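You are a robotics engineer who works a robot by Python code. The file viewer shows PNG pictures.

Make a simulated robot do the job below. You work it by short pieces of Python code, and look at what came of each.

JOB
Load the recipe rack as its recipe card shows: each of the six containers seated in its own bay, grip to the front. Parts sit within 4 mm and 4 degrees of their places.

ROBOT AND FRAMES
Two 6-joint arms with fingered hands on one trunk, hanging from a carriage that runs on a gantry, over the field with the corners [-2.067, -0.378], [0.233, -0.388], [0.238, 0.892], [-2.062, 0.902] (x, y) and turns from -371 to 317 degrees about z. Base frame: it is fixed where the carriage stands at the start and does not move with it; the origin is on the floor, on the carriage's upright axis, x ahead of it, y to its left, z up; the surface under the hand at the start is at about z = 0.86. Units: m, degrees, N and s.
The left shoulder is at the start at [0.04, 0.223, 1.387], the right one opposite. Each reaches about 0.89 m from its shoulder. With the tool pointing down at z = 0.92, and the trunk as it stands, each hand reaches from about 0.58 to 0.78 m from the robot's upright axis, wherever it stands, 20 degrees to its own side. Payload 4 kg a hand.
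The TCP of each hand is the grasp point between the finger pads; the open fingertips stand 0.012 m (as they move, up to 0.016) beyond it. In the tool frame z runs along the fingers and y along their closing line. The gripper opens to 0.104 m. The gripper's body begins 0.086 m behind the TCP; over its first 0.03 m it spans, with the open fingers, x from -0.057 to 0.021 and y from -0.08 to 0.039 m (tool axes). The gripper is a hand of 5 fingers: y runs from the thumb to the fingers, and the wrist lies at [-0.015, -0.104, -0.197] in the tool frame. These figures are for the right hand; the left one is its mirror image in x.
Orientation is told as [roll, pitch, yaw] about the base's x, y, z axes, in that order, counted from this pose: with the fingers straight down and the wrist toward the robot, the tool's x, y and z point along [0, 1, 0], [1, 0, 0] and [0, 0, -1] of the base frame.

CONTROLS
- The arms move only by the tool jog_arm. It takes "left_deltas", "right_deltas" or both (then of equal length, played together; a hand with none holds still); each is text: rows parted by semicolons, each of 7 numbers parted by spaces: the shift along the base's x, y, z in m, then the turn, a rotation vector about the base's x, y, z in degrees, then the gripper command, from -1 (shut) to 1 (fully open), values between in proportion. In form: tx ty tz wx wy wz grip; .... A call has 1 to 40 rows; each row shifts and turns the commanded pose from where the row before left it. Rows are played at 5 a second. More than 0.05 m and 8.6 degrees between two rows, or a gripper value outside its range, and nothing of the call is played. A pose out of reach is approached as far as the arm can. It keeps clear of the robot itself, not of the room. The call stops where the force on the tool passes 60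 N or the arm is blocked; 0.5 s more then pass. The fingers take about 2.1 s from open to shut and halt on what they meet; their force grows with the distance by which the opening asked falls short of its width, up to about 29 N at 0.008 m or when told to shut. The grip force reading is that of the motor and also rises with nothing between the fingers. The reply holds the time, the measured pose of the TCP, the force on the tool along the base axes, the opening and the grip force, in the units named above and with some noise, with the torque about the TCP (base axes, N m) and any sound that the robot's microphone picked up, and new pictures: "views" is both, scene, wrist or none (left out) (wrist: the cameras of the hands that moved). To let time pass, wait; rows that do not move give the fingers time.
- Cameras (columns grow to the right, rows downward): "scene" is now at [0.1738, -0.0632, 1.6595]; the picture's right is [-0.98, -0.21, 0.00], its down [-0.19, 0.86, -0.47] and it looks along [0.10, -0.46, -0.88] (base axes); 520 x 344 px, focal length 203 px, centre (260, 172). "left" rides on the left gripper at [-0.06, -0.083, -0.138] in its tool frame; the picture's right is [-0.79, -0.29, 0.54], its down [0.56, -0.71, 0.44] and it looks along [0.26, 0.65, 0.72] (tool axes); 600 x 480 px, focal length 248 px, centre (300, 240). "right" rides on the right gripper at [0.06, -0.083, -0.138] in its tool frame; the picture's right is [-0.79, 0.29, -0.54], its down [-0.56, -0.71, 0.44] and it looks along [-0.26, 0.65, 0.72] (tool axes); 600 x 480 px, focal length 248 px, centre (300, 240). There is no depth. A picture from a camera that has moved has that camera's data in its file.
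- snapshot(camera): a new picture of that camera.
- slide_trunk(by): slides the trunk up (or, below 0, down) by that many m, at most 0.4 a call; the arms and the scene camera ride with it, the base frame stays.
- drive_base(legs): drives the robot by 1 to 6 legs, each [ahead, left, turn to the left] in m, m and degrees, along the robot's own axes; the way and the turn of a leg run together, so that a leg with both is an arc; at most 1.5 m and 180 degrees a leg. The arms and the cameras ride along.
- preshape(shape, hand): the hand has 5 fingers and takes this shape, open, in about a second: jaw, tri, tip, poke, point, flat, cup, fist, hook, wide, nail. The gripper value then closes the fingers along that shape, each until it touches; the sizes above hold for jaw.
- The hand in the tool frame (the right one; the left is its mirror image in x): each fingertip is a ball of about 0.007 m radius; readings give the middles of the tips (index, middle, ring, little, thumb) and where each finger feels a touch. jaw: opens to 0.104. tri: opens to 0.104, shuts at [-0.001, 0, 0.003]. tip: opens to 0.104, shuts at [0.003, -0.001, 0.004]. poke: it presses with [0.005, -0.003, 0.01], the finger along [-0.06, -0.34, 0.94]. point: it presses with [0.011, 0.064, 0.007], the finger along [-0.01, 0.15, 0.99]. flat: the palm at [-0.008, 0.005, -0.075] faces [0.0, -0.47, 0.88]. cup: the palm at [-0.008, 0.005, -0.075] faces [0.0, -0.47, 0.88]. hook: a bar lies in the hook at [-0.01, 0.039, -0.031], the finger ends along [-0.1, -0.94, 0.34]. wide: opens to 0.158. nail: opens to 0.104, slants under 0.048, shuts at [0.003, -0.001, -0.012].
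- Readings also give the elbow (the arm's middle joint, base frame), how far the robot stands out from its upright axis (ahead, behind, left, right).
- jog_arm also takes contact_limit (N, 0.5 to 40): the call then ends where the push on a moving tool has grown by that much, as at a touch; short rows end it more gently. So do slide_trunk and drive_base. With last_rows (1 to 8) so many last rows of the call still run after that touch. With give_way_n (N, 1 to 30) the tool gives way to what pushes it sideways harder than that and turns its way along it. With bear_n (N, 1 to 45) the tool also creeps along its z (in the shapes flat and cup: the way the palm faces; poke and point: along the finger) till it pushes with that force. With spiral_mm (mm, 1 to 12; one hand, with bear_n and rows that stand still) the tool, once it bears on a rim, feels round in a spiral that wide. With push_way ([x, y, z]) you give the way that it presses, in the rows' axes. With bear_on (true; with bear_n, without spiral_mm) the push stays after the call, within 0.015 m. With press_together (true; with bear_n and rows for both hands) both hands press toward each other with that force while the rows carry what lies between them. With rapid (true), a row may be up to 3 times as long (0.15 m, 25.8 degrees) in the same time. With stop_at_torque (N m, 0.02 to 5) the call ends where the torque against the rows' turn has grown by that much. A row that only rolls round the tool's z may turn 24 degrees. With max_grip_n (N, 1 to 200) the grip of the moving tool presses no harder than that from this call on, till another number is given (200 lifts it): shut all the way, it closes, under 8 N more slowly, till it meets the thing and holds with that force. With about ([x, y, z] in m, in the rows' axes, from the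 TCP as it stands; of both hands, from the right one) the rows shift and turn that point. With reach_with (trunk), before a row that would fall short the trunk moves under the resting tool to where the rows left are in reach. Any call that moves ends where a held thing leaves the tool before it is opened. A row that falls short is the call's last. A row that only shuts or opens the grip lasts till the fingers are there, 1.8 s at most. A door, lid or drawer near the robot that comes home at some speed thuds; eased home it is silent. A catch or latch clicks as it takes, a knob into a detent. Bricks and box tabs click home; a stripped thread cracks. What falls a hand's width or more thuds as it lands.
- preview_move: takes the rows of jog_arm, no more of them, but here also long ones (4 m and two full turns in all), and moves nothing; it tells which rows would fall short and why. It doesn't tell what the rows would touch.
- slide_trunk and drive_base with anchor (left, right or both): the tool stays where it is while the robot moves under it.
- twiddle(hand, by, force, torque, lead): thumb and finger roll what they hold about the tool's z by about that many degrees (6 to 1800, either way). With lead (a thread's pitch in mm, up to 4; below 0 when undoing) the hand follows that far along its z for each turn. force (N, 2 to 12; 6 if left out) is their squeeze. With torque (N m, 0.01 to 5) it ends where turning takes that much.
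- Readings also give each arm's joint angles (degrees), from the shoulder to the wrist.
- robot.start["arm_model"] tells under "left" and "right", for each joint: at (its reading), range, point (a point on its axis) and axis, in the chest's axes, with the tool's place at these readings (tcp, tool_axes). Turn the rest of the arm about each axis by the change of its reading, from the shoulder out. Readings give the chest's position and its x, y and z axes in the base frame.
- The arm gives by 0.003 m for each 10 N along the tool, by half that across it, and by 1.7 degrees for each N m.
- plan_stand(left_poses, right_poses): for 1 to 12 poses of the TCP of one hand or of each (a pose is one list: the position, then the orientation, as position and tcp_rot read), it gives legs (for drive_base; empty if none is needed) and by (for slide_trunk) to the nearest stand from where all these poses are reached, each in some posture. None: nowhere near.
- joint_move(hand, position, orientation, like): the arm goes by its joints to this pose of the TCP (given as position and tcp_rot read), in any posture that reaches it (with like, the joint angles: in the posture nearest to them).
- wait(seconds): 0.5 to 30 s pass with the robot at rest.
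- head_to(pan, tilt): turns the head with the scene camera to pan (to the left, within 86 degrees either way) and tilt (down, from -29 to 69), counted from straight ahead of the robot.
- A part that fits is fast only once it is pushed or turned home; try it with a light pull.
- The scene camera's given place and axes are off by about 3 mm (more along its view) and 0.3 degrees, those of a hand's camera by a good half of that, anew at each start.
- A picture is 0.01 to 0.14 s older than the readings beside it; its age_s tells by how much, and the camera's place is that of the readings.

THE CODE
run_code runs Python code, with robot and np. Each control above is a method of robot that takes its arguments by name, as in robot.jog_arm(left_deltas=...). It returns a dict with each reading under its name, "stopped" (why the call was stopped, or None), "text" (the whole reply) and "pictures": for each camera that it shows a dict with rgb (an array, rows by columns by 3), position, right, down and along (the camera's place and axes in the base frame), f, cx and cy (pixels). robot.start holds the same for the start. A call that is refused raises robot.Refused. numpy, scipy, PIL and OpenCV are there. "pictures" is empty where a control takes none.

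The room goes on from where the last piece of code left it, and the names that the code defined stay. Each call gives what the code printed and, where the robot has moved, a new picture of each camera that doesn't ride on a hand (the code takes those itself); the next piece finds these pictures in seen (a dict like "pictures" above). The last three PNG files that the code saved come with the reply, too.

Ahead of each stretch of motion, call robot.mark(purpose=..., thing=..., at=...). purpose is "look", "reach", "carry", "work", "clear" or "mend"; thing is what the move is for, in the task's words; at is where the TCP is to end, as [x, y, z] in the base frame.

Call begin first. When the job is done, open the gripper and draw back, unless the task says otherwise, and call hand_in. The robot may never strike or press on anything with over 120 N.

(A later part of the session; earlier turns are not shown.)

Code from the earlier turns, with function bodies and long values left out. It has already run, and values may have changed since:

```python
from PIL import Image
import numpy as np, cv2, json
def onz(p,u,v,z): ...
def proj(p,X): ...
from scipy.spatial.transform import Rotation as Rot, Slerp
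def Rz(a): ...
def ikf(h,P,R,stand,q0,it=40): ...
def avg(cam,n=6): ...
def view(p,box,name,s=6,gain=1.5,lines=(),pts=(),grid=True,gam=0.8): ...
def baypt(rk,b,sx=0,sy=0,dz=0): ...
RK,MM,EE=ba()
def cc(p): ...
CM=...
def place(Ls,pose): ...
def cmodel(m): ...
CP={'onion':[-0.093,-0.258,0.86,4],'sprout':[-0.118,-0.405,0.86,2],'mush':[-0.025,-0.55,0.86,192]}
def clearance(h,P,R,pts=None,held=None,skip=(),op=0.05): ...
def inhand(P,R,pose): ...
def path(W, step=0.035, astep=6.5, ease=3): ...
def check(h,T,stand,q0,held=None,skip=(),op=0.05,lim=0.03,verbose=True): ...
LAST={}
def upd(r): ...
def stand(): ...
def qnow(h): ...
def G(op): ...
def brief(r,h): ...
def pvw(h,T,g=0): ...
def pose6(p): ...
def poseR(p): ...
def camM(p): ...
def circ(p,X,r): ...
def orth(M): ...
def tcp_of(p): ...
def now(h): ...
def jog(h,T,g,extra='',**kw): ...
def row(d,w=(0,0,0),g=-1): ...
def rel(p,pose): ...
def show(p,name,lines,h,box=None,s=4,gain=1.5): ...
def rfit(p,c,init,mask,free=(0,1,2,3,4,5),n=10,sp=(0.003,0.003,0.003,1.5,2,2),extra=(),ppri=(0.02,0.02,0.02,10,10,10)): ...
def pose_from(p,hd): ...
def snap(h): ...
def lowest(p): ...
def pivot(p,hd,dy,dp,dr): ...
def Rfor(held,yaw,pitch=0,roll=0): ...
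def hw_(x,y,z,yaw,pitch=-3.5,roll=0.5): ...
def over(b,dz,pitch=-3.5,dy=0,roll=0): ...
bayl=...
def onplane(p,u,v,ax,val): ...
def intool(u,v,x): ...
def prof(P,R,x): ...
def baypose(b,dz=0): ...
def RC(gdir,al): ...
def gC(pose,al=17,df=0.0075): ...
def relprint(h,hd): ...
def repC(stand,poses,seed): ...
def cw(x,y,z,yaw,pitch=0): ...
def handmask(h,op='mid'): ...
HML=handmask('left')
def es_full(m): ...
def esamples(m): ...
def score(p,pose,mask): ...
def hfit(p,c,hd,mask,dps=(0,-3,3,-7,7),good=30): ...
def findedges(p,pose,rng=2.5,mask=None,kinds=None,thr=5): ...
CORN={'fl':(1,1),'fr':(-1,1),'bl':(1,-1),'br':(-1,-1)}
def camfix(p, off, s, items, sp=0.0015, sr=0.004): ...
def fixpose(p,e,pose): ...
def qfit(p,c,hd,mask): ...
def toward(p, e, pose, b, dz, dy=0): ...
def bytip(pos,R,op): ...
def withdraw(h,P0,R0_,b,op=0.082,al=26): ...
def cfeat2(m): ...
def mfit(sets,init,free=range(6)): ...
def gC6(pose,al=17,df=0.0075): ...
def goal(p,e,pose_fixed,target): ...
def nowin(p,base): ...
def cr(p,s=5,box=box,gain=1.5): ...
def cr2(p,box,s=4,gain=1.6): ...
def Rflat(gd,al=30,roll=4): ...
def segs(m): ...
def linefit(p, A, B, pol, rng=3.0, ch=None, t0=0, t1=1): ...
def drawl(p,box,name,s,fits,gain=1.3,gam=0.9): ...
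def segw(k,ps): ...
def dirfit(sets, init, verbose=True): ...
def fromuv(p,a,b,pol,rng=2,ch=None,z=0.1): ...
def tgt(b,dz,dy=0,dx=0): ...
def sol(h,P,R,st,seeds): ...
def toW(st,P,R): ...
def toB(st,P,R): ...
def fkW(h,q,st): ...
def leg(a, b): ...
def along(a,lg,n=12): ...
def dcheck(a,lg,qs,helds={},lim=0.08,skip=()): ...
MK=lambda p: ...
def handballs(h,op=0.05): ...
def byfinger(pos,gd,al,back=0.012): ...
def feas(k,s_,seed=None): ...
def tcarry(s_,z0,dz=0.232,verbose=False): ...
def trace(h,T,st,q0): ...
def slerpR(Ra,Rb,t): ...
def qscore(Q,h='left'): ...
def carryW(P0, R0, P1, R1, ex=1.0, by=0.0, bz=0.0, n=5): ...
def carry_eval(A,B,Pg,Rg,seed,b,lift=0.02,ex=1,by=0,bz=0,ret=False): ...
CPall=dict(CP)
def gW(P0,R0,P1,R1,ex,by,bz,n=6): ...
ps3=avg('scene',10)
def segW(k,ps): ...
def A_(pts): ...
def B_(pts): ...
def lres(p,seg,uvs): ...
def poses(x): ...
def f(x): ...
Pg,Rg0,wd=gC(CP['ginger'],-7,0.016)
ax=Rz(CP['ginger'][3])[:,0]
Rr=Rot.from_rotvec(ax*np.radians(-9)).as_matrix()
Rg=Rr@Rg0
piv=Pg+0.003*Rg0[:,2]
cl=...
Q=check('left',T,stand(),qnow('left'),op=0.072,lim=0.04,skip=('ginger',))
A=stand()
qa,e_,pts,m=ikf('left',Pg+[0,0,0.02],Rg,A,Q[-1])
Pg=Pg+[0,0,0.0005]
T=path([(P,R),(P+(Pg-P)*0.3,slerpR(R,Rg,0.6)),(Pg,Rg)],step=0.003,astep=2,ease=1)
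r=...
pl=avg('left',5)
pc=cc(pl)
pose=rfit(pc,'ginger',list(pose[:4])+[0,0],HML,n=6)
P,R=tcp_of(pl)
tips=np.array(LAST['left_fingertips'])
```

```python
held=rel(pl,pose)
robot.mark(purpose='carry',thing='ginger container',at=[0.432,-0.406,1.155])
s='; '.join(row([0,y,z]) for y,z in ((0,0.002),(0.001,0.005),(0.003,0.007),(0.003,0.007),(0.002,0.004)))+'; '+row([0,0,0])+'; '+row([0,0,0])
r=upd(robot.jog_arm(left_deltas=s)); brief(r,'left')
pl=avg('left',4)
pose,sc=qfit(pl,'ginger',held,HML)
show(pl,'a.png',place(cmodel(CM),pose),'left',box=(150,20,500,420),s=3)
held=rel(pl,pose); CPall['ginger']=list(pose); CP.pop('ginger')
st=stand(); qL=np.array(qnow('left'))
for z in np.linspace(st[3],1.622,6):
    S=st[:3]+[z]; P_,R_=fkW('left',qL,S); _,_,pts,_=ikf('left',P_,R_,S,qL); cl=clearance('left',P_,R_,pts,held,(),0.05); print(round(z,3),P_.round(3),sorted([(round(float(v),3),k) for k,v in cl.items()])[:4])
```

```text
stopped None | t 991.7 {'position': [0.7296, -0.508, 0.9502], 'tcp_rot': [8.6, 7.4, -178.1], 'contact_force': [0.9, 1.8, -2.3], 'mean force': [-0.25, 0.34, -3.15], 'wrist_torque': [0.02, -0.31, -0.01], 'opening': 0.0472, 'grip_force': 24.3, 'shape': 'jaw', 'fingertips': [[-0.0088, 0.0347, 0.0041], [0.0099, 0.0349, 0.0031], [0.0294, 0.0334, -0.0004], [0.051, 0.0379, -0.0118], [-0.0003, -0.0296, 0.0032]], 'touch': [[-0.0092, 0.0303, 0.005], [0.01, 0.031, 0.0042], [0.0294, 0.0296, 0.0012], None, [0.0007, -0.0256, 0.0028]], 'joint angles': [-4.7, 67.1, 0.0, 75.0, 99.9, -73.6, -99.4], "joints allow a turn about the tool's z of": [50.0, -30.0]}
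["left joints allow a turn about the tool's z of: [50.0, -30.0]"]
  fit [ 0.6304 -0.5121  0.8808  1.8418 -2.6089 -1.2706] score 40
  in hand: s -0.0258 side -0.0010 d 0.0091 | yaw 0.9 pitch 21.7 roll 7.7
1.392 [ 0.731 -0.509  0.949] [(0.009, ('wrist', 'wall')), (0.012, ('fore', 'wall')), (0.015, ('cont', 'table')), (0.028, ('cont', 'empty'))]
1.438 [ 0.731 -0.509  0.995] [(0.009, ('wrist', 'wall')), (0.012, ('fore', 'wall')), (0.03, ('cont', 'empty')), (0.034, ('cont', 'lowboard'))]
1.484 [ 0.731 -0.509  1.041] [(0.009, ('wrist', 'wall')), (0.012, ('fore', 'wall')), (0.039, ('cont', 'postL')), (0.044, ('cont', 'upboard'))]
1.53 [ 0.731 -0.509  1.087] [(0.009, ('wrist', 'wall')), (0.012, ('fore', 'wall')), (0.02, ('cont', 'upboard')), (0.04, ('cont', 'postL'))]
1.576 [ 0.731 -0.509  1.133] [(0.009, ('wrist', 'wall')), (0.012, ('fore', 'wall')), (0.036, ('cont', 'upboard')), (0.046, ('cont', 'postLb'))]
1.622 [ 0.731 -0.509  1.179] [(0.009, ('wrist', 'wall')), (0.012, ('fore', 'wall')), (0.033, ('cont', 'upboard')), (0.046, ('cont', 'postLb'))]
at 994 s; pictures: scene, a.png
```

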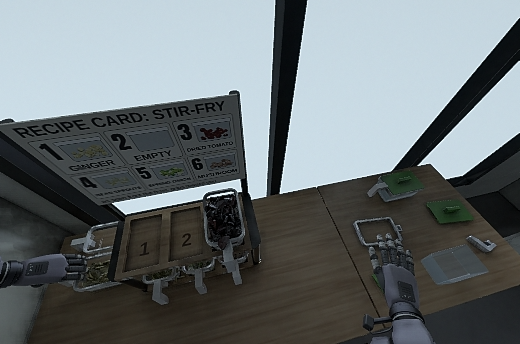

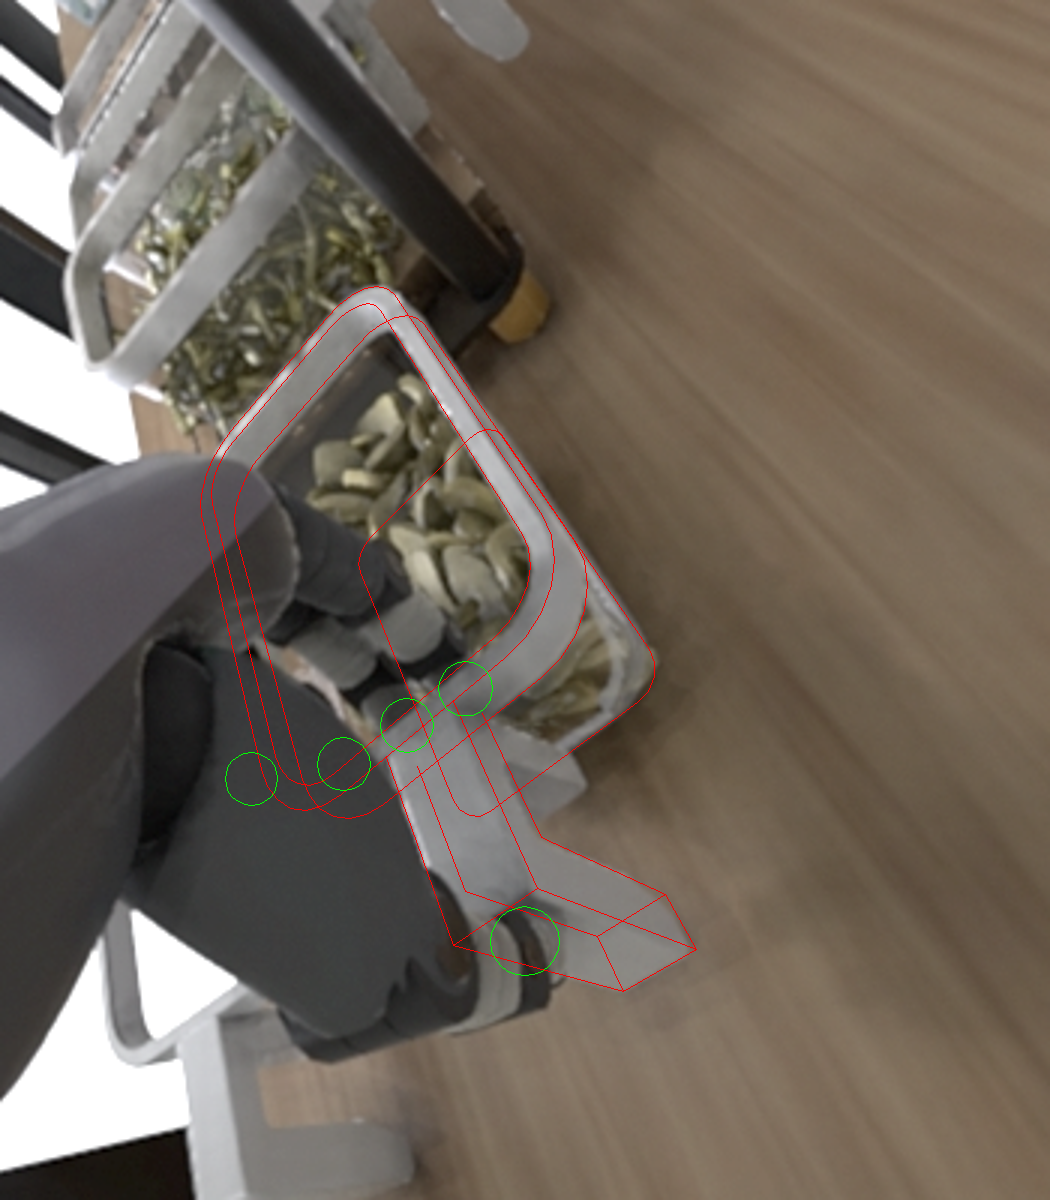

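```python
psc=cc(ps3)
for uv in [(119.3,222.5),(108.7,279.5),(114,250)]: print(onz(psc,*uv,1.085).round(4),onz(psc,*uv,1.10).round(4))
view(psc,(80,200,160,300),'a.png',10,2.0,[np.array([[0.527,-0.61,1.08],[0.527,-0.416,1.08]])]+bayl((1,)))
for B in ([0.18,0.19,-103.5,1.622],[0.17,0.19,-102,1.622],[0.17,0.21,-103.5,1.622],[0.16,0.18,-100,1.622]):
    P0,R0=fkW('left',qL,B); P1,R1=over(1,0.034,0,0.07)
    for ex in (1.5,2,2.4):
        T_=path(gW(P0,R0,P1,R1,ex,0,0.01),step=0.022,astep=4.2,ease=3)+[over(1,0.018,0,0),over(1,0,0,0)]
        Q_,mg,er,xm=trace('left',T_,B,qL); print(B,ex,round(qscore(Q_)),'%.4f'%er,Q_.min(0).round(),Q_.max(0).round(),round(xm,3),np.abs(np.diff(Q_[:-2],axis=0)).max().round(),len(T_))
```

```text
[ 0.5204 -0.5944  1.085 ] [ 0.5112 -0.5854  1.1   ]
[ 0.5191 -0.431   1.085 ] [ 0.5099 -0.4261  1.1   ]
[ 0.5202 -0.5088  1.085 ] [ 0.5111 -0.502   1.1   ]
[0.18, 0.19, -103.5, 1.622] 1.5 13 0.0001 [-19.  12.   0.  75.  -2. -83. -99.] [ 11.  72.   0. 116. 101. -48.  13.] 0.72 9.0 28
[0.18, 0.19, -103.5, 1.622] 2 16 0.0001 [-15.  12.   0.  75.  -2. -83. -99.] [ 11.  69.   0. 116. 100. -53.  13.] 0.72 8.0 29
[0.18, 0.19, -103.5, 1.622] 2.4 17 0.0001 [-13.  12.   0.  75.  -2. -83. -99.] [ 11.  68.   0. 116. 100. -57.  13.] 0.72 8.0 30
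[0.17, 0.19, -102, 1.622] 1.5 14 0.0001 [-17.  11.   0.  75.  -2. -83. -99.] [ 13.  71.   0. 115. 100. -50.  12.] 0.718 8.0 28
[0.17, 0.19, -102, 1.622] 2 16 0.0001 [-13.  11.   0.  75.  -2. -83. -99.] [ 13.  69.   0. 115. 100. -56.  12.] 0.718 8.0 29
[0.17, 0.19, -102, 1.622] 2.4 17 0.0001 [-11.  11.   0.  75.  -2. -83. -99.] [ 13.  68.   0. 115. 100. -59.  12.] 0.718 8.0 30
[0.17, 0.21, -103.5, 1.622] 1.5 15 0.0001 [-15.  13.   0.  75.  -0. -82. -99.] [ 14.  70.   0. 113. 100. -51.  14.] 0.71 8.0 28
[0.17, 0.21, -103.5, 1.622] 2 17 0.0001 [-12.  13.   0.  75.  -0. -82. -99.] [ 14.  68.   0. 112. 100. -57.  14.] 0.71 8.0 29
[0.17, 0.21, -103.5, 1.622] 2.4 18 0.0001 [ -9.  13.   0.  75.  -0. -82. -99.] [ 14.  67.   0. 112. 100. -60.  14.] 0.71 8.0 30
[0.16, 0.18, -100, 1.622] 1.5 14 0.0001 [-17.  10.   0.  75.  -2. -83. -99.] [ 13.  71.   0. 115. 100. -50.   9.] 0.716 9.0 27
[0.16, 0.18, -100, 1.622] 2 16 0.0001 [-13.  10.   0.  75.  -2. -83. -99.] [ 13.  69.   0. 115. 100. -56.   9.] 0.716 8.0 29
[0.16, 0.18, -100, 1.622] 2.4 17 0.0001 [-11.  10.   0.  75.  -2. -83. -99.] [ 13.  68.   0. 115. 100. -60.   9.] 0.716 8.0 29
at 994 s; pictures: a.png
```

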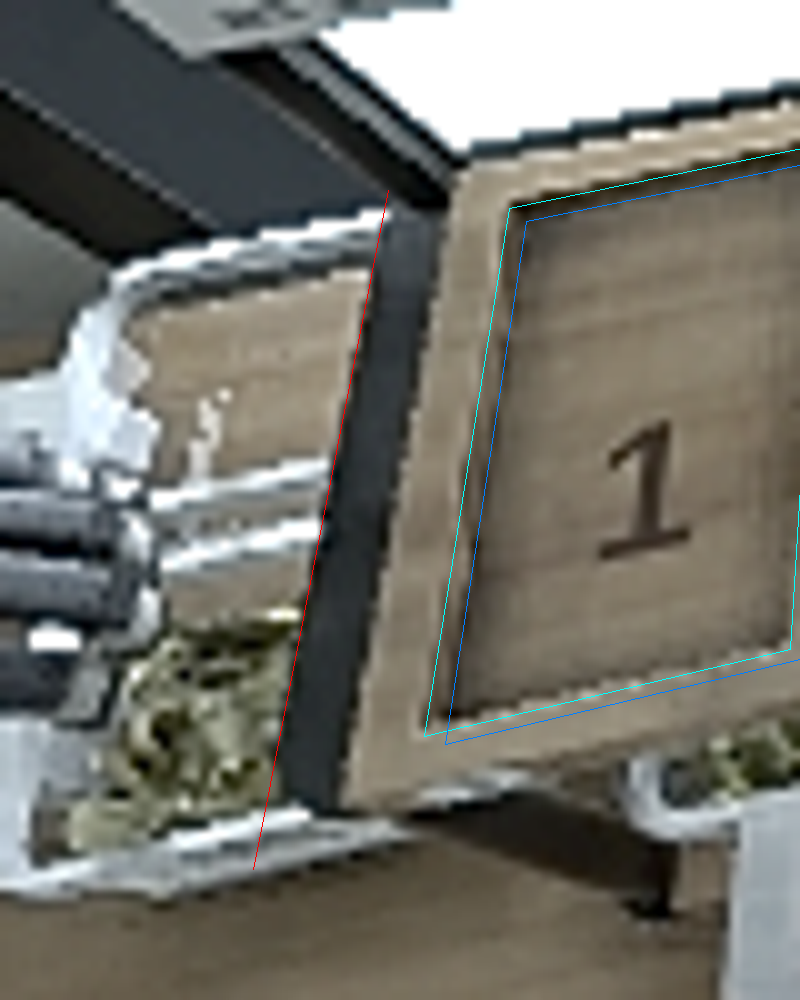

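```python
r=upd(robot.slide_trunk(by=0.229)); brief(r,'left')
st=stand(); B=[0.17,0.19,st[2],st[3]]; lg=leg(st,B); print(st,lg)
pl=avg('left',2); CP['ginger']=CPall['ginger']; pose,sc=qfit(pl,'ginger',held,HML); CP.pop('ginger')
ok=r['stopped'] is None and r['left_grip_force']>15 and np.linalg.norm(rel(pl,pose)[0]-held[0])<0.007
print(ok); dcheck(st,lg,{'left':qnow('left')},{'left':rel(pl,pose)},lim=0.05)
if ok:
    r=upd(robot.drive_base(legs=[lg])); brief(r,'left'); print(stand())
pl=avg('left',4); CP['ginger']=CPall['ginger']; pose,sc=qfit(pl,'ginger',held,HML); CP.pop('ginger')
show(pl,'a.png',place(cmodel(CM),pose),'left',box=(0,0,600,480),s=2,gain=1.5)
ps=avg('scene',3); Image.fromarray(cr2(ps,(0,80,320,344),4,1.4)).save('b.png')
```

```text
stopped None | t 1002.1 {'position': [0.7308, -0.509, 1.1783], 'tcp_rot': [8.9, 6.9, -178.1], 'contact_force': [-0.3, -0.1, -3.3], 'wrist_torque': [0.01, -0.27, 0.01], 'opening': 0.0472, 'grip_force': 24.1, 'shape': 'jaw', 'fingertips': [[-0.0088, 0.0347, 0.0041], [0.0099, 0.0349, 0.0031], [0.0291, 0.0343, 0.0005], [0.0508, 0.0369, -0.0114], [-0.0003, -0.0296, 0.0032]], 'touch': [[-0.0092, 0.0307, 0.0048], [0.0102, 0.0317, 0.0048], [0.0295, 0.03, 0.0011], None, [-0.0008, -0.0242, 0.0024]], 'joint angles': [-4.9, 67.6, 0.0, 74.9, 101.0, -73.3, -99.9]}
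[0.2124, -0.013, -103.46787641680642, 1.6191] [-0.18754266565362807, -0.0885127593035686, 0.0]
  fit [ 0.6304 -0.5117  1.1097  1.8572 -2.4143 -1.1722] score 36
  in hand: s -0.0259 side -0.0011 d 0.0091 | yaw 0.7 pitch 21.3 roll 8.0
True
  drive left {('wrist', 'wall'): (0.008, 0), ('fore', 'wall'): (0.011, 0), ('cont', 'upboard'): (0.009, 7), ('cont', 'postLb'): (0.046, 0), ('cont', 'card'): (0.049, 0), ('cont', 'postL'): (0.029, 7)}
  base path x max 0.212
stopped None | t 1005.8 {'position': [0.6876, -0.307, 1.1789], 'tcp_rot': [8.9, 6.8, -177.8], 'contact_force': [-0.5, 0.3, -3.4], 'wrist_torque': [0.01, -0.29, -0.01], 'opening': 0.0472, 'grip_force': 24.0, 'shape': 'jaw', 'fingertips': [[-0.0088, 0.0347, 0.0041], [0.0099, 0.0349, 0.0031], [0.0291, 0.0343, 0.0005], [0.0508, 0.0369, -0.0114], [-0.0003, -0.0296, 0.0032]], 'touch': [[-0.0089, 0.0309, 0.0051], [0.01, 0.0309, 0.0046], [0.0287, 0.0301, 0.0004], None, [0.0004, -0.0244, 0.0035]], 'joint angles': [-5.0, 67.6, 0.0, 74.9, 101.1, -73.3, -99.9]}
[0.1657, 0.1882, -103.16210765000575, 1.6186]
  fit [ 0.5872 -0.3101  1.1095  2.1868 -2.4704 -0.8007] score 42
  in hand: s -0.0258 side -0.0009 d 0.0092 | yaw 0.8 pitch 21.4 roll 8.3
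at 1011 s; pictures: scene, a.png, b.png
```

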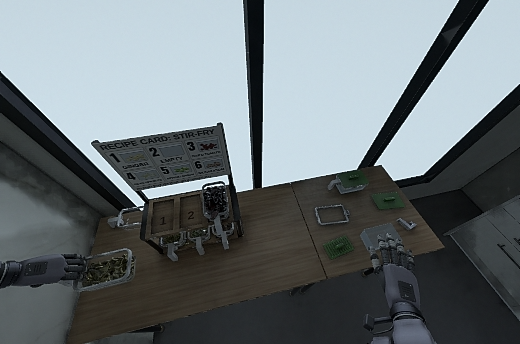

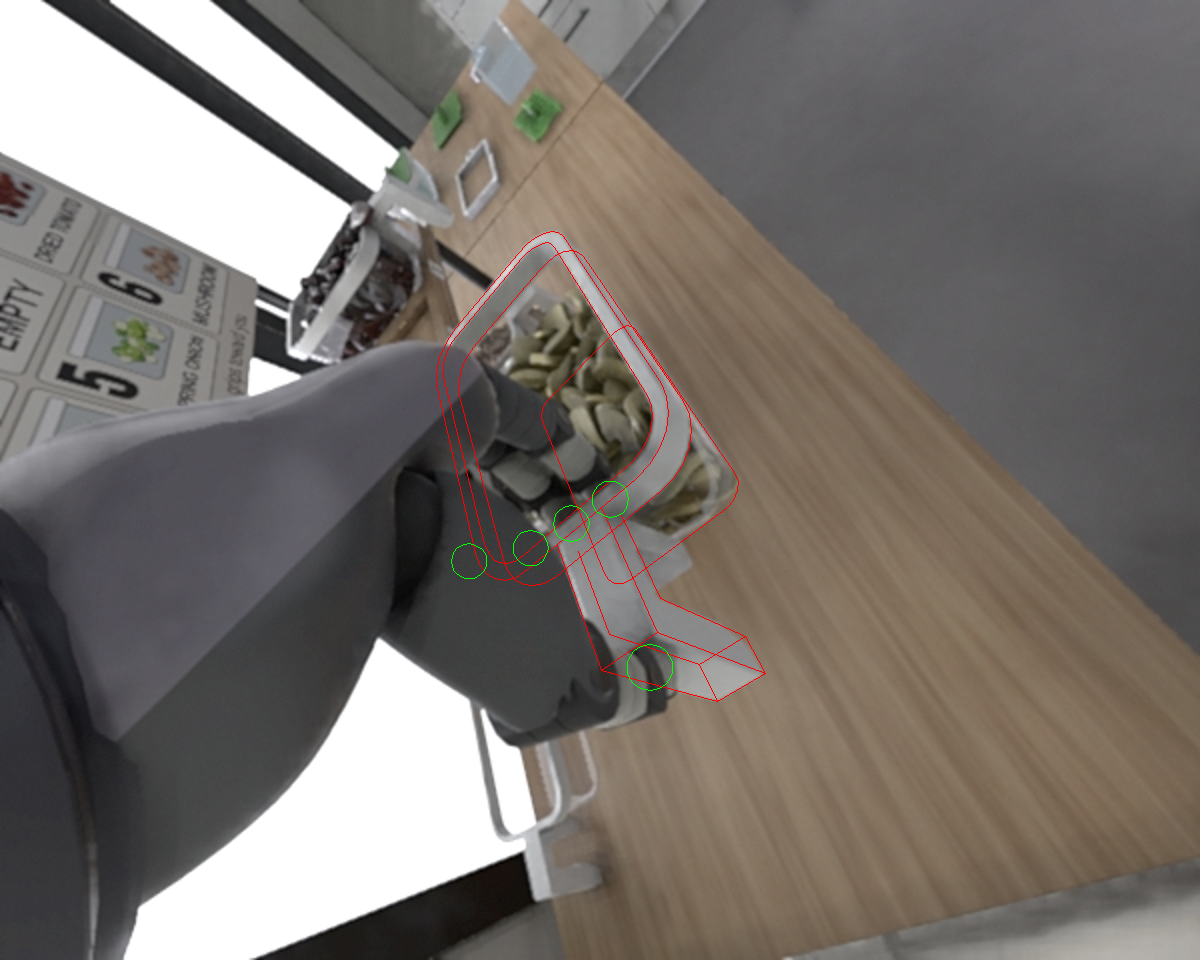

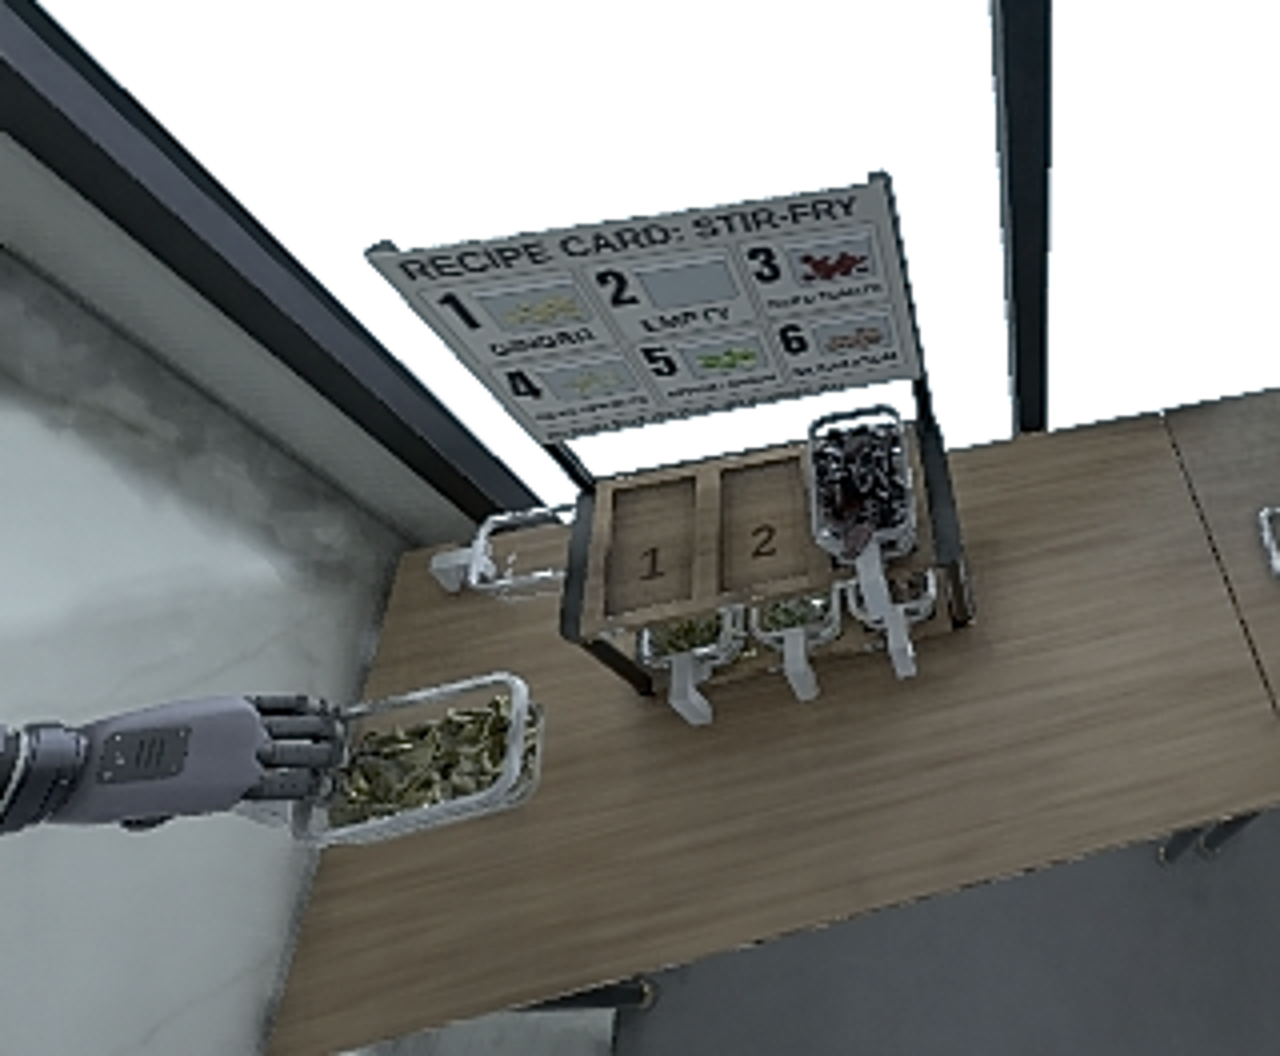

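```python
pSide=pl; held=rel(pl,pose); st=stand(); qL=np.array(qnow('left')); P0,R0=tcp_of(pl)
P1,R1=over(1,0.034,0,0.07)
T=path(carryW(P0,R0,P1,R1,2.2,0.0,0.008,6),step=0.021,astep=4.0,ease=4); Q=check('left',T,st,qL,held,lim=0.08); print(qscore(Q))
pvw('left',T,-1)
if len(T)<=41 and qscore(Q)>12:
    r=jog('left',T,-1)
    pl=avg('left',6); CP['ginger']=CPall['ginger']; pose,sc=qfit(pl,'ginger',held,HML); CP.pop('ginger')
    show(pl,'a.png',place(cmodel(CM),pose)+bayl((1,2,3,4,5))+place(cmodel(CM),baypose(4))+place(cmodel(CM),baypose(5)),'left',box=(200,60,550,400),s=4,gain=1.5)
    Image.fromarray(cr2(pl,(200,60,550,400),4,1.6)).save('b.png')
    ps=avg('scene',4); view(cc(ps),(110,160,270,280),'c.png',9,1.6,place(cmodel(CM),pose)+bayl((1,2)))
```

```text
n 29 margin 28 err 0.0001 qmin [ -15.   15.    0.   75.   -1.  -83. -100.] qmax [ -0.  69.   0. 116. 101. -53.  14.] maxstep 8.0 
    {('wrist', 'wall'): (0.053, 0), ('fore', 'wall'): (0.055, 0), ('cont', 'upboard'): (0.019, 9), ('cont', 'postL'): (0.052, 28), ('cont', 'card'): (0.069, 25)}
15.752483057195462
  PV: every row is in reach
stopped None | t 1022.2 {'position': [0.4335, -0.3333, 1.1882], 'tcp_rot': [7.9, 4.3, -90.3], 'contact_force': [0.3, -0.4, -1.8], 'wrist_torque': [0.3, 0.0, -0.03], 'opening': 0.0471, 'grip_force': 24.7, 'shape': 'jaw', 'fingertips': [[-0.0085, 0.0338, 0.0039], [0.0101, 0.0336, 0.0043], [0.0292, 0.0342, 0.0001], [0.0506, 0.0366, -0.0119], [-0.0003, -0.0296, 0.0032]], 'touch': [[-0.0085, 0.0299, 0.0047], [0.0102, 0.0296, 0.004], [0.0292, 0.0286, 0.0005], None, [-0.0012, -0.0255, 0.003]], 'joint angles': [-0.6, 14.9, 0.0, 113.7, -0.4, -82.8, 14.1], "joints allow a turn about the tool's z of": [100.0, -100.0]}
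["left joints allow a turn about the tool's z of: [100.0, -100.0]"]
  at [ 0.4325 -0.334   1.188 ] [  7.9904   4.298  -90.4394] off [-0.0004  0.0007  0.0006] [-0.1234  0.0807 -0.1872]
  fit [ 0.4324 -0.4351  1.1203 89.7995 -0.6917 -0.6257] score 38
  in hand: s -0.0262 side -0.0005 d 0.0077 | yaw 0.8 pitch 20.5 roll 7.6
at 1031 s; pictures: scene, a.png, b.png, c.png
```

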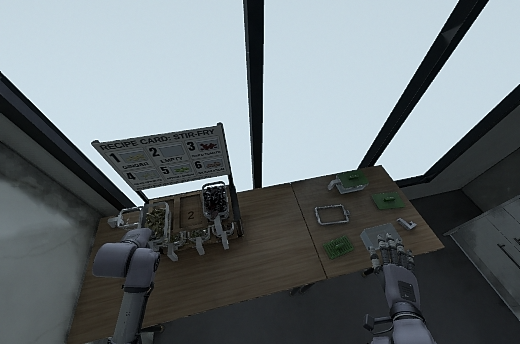

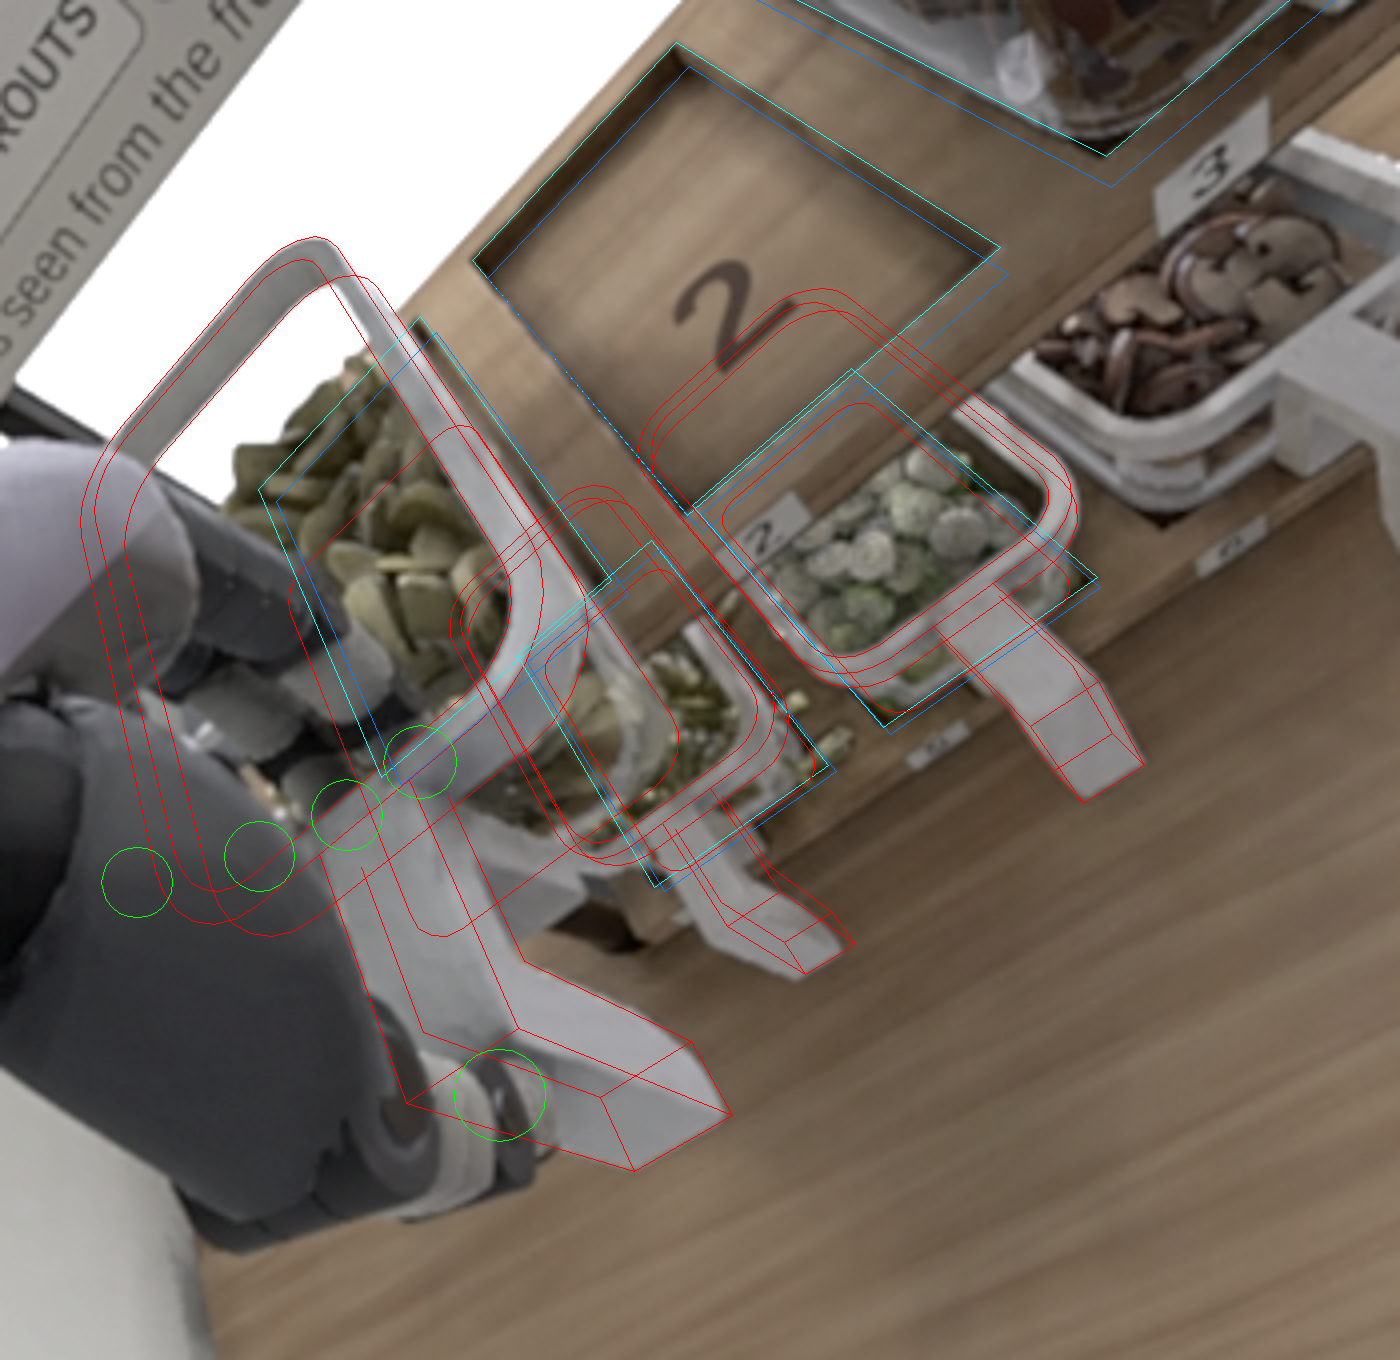

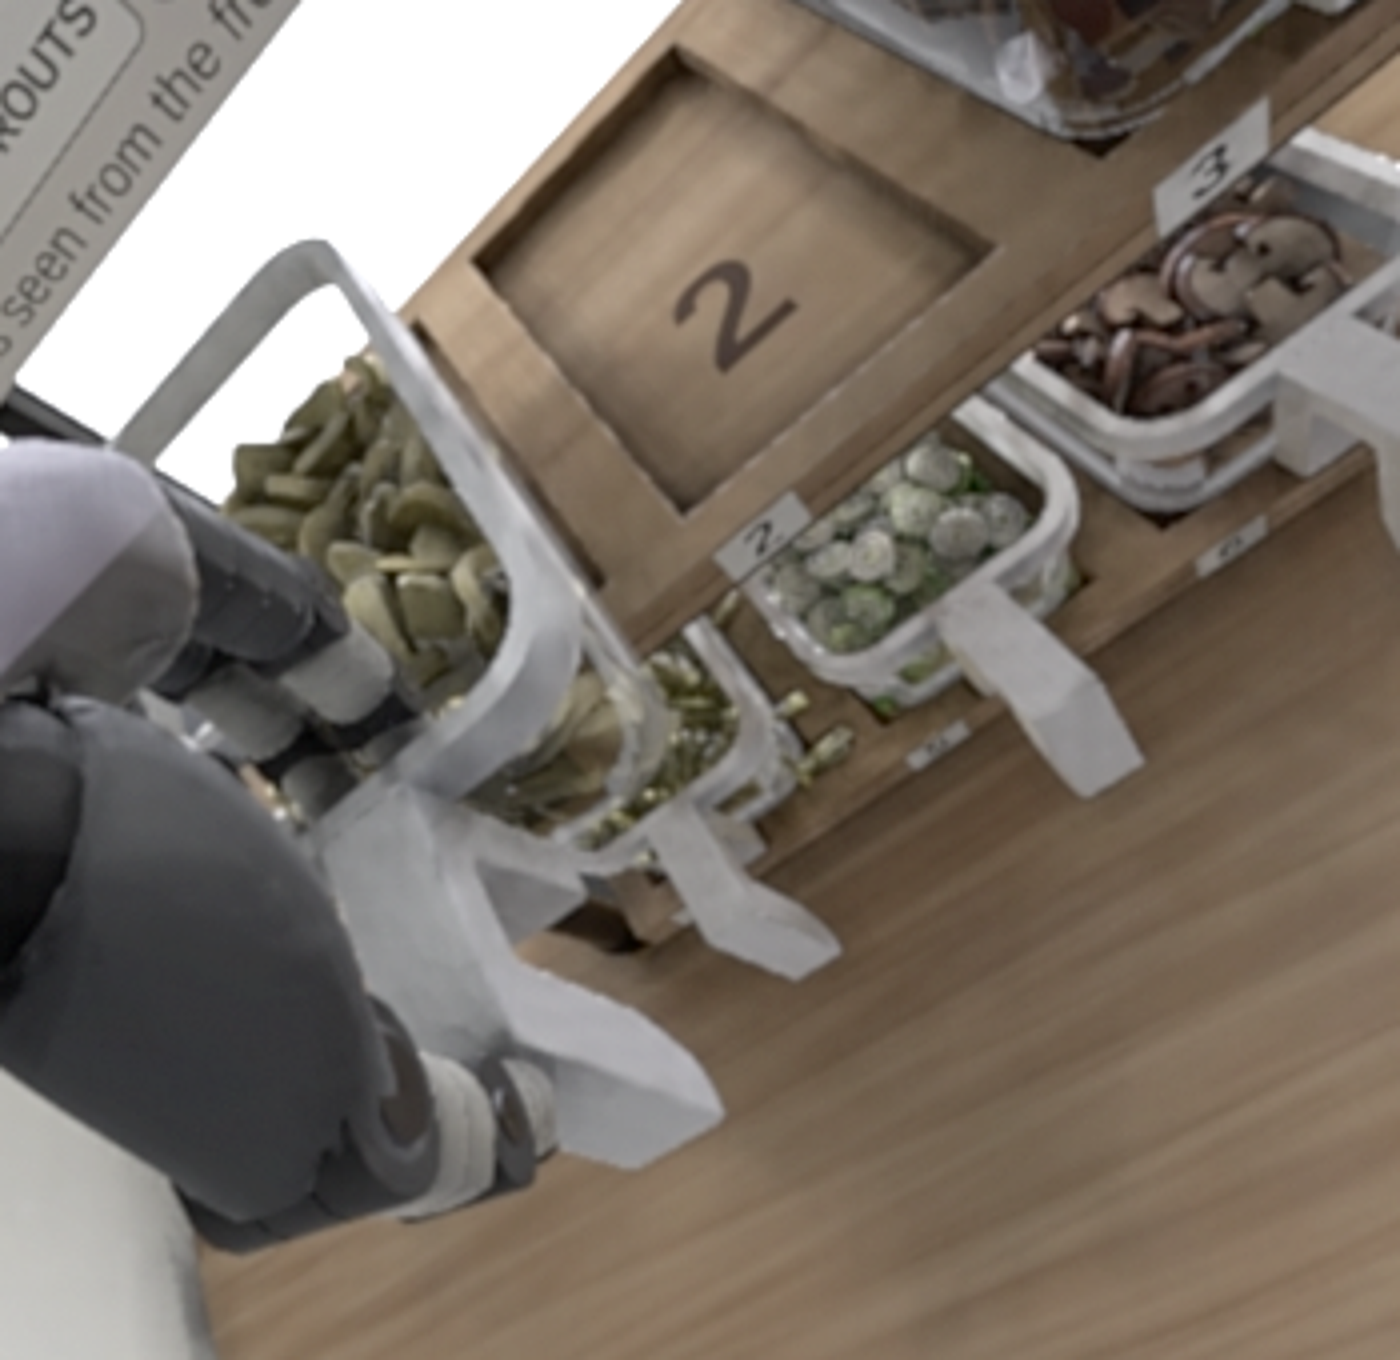

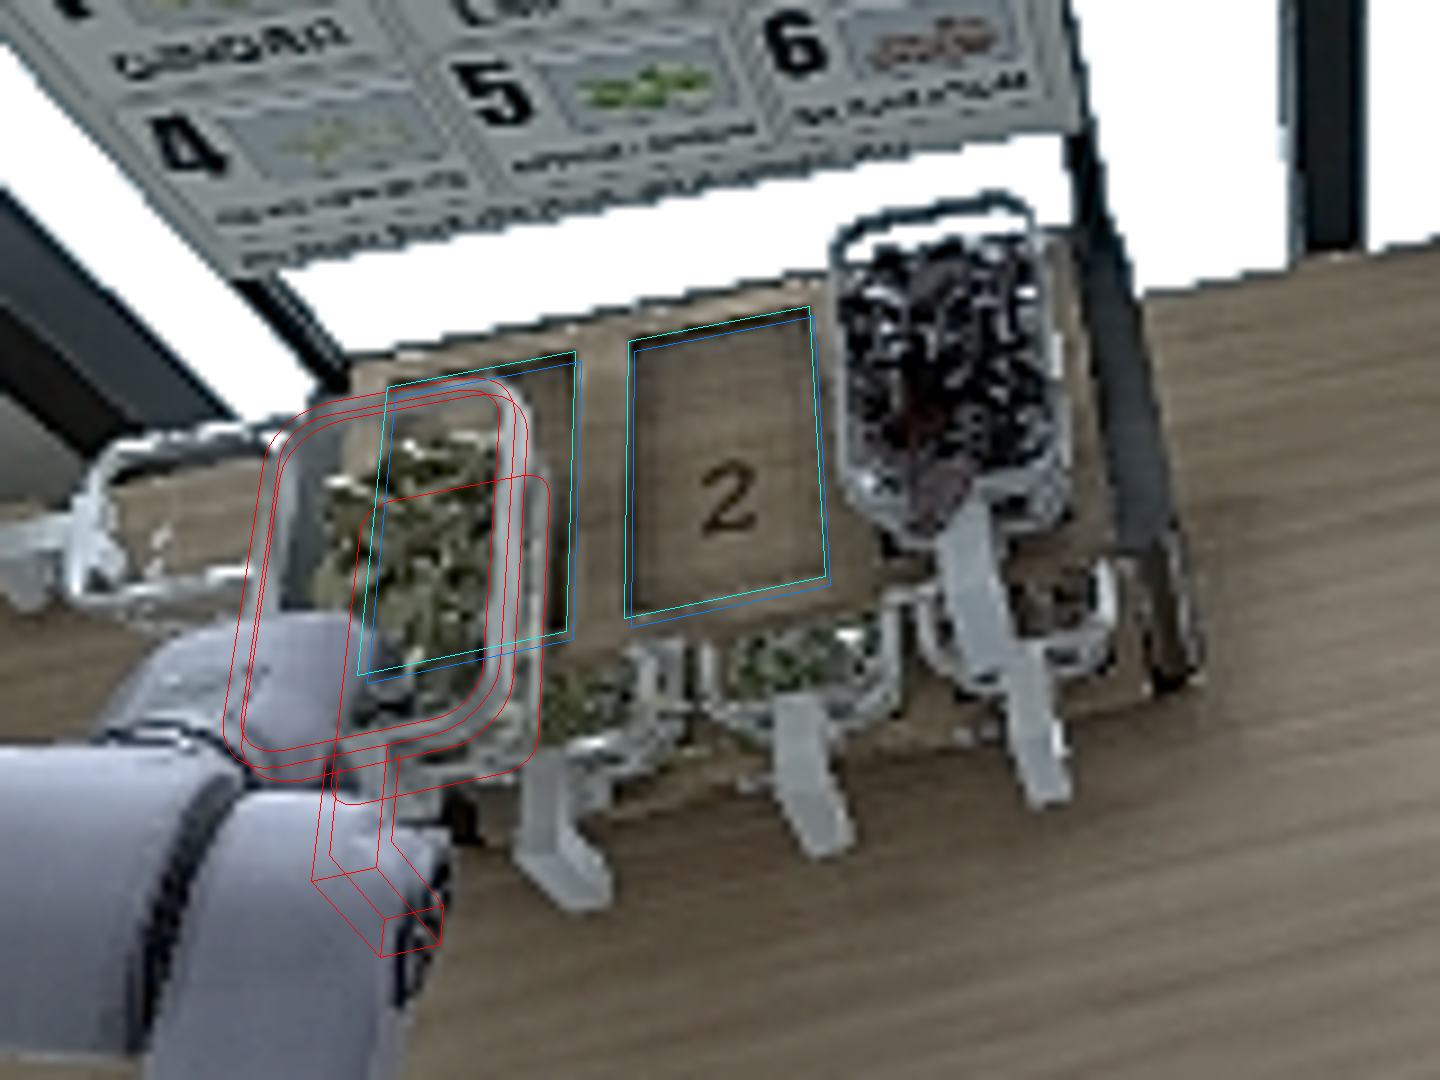

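```python
pTop=pl
TOPC=[(2,'bl',470,261),(2,'br',672,43),(2,'fr',997,246),(2,'fl',684,516),(1,'br',415,317),(1,'fr',606,583),(3,'fl',1099,157),(6,'fl',1161,528),(5,'fr',1091,578),(5,'fl',884,726)]
e=camfix(pl,(200,60),4,TOPC); eTop=e
CP['ginger']=CPall['ginger']; pose2,sc2=qfit(pl,'ginger',held,nowin(pl,HML)); CP.pop('ginger')
pm=(np.array(pose)+np.array(pose2))/2
pf=fixpose(pl,e,pm); print(pf.round(4))
P0,R0=tcp_of(pl); held=rel(pl,pm)
W=[(P0,R0),goal(pl,e,pf,tgt(1,0.026,0.028)),goal(pl,e,pf,tgt(1,0.0185,0.0003))]
T=path(W,step=0.012,astep=3,ease=3); Q=check('left',T,stand(),qnow('left'),held,lim=0.03)
r=jog('left',T,-1)
pl=avg('left',6); CP['ginger']=CPall['ginger']; pose,sc=qfit(pl,'ginger',held,HML); CP.pop('ginger')
pf=fixpose(pl,e,pose); print(pf.round(4),np.round(baypose(1),4))
show(pl,'a.png',place(cmodel(CM),pose)+bayl((1,2,3)),'left',box=(200,60,550,400),s=4,gain=1.5)
Image.fromarray(cr2(pl,(200,60,550,400),4,1.6)).save('b.png')
for b,c in [(2,k) for k in CORN]+[(1,k) for k in CORN]+[(3,'fl')]: print(b,c,((proj(cc(pl),baypt(RK,b,*CORN[c]))[0]-[200,60])*4).round())
```

```text
camfix [-0.0004  0.0001 -0.0004] [ 0.0721 -0.0099 -0.142 ] rms px 0.37
  fit [ 0.4324 -0.4351  1.1193 89.7371 -1.0164 -0.5531] score 29
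  in hand: s -0.0258 side -0.0003 d 0.0074 | yaw 0.7 pitch 20.2 roll 7.7
[ 0.4316 -0.435   1.1192 89.6265 -0.9262 -0.599 ]
n 10 margin 30 err 0.0001 qmin [ -0.  14.   0.  98.  -0. -83.  12.] qmax [ 10.  15.   0. 114.   0. -77.  14.] maxstep 2.0 
    {('cont', 'upboard'): (0.005, 10), ('cont', 'card'): (0.019, 9), ('cont', 'postLb'): (0.028, 10)}
stopped None | t 1037.7 {'position': [0.4326, -0.4055, 1.1752], 'tcp_rot': [7.3, 3.4, -89.9], 'contact_force': [-0.3, 0.0, -3.2], 'wrist_torque': [0.26, 0.04, -0.01], 'opening': 0.0475, 'grip_force': 24.3, 'shape': 'jaw', 'fingertips': [[-0.0085, 0.0338, 0.0039], [0.01, 0.0347, 0.0043], [0.0292, 0.0342, 0.0001], [0.0506, 0.0366, -0.0119], [-0.0003, -0.0296, 0.0032]], 'touch': [[-0.0087, 0.0299, 0.0035], [0.0095, 0.03, 0.0042], [0.029, 0.0294, -0.0001], None, [0.0003, -0.026, 0.0026]], 'joint angles': [10.2, 14.0, 0.0, 97.8, -0.1, -76.7, 12.0], "joints allow a turn about the tool's z of": [120.0, -130.0]}
["left joints allow a turn about the tool's z of: [120.0, -130.0]"]
  at [ 0.433  -0.4064  1.1749] [  7.5574   3.3728 -90.0216] off [ 0.     -0.0018  0.0009] [ 0.0064 -0.1615  0.2239]
  fit [ 0.433  -0.5077  1.1071 90.5385 -0.5303  0.2353] score 36
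  in hand: s -0.0261 side -0.0007 d 0.0074 | yaw 1.0 pitch 19.7 roll 8.1
[ 0.4322 -0.5076  1.1065 90.3967 -0.6023  0.2247] [ 0.4317 -0.5069  1.0883 89.8515]
2 fl [843. 700.]
2 fr [1281.  389.]
2 bl [550. 347.]
2 br [805.  99.]
1 fl [444. 983.]
1 fr [741. 772.]
1 bl [292. 597.]
1 br [487. 408.]
3 fl [1436.  279.]
at 1042 s; pictures: scene, a.png, b.png
```

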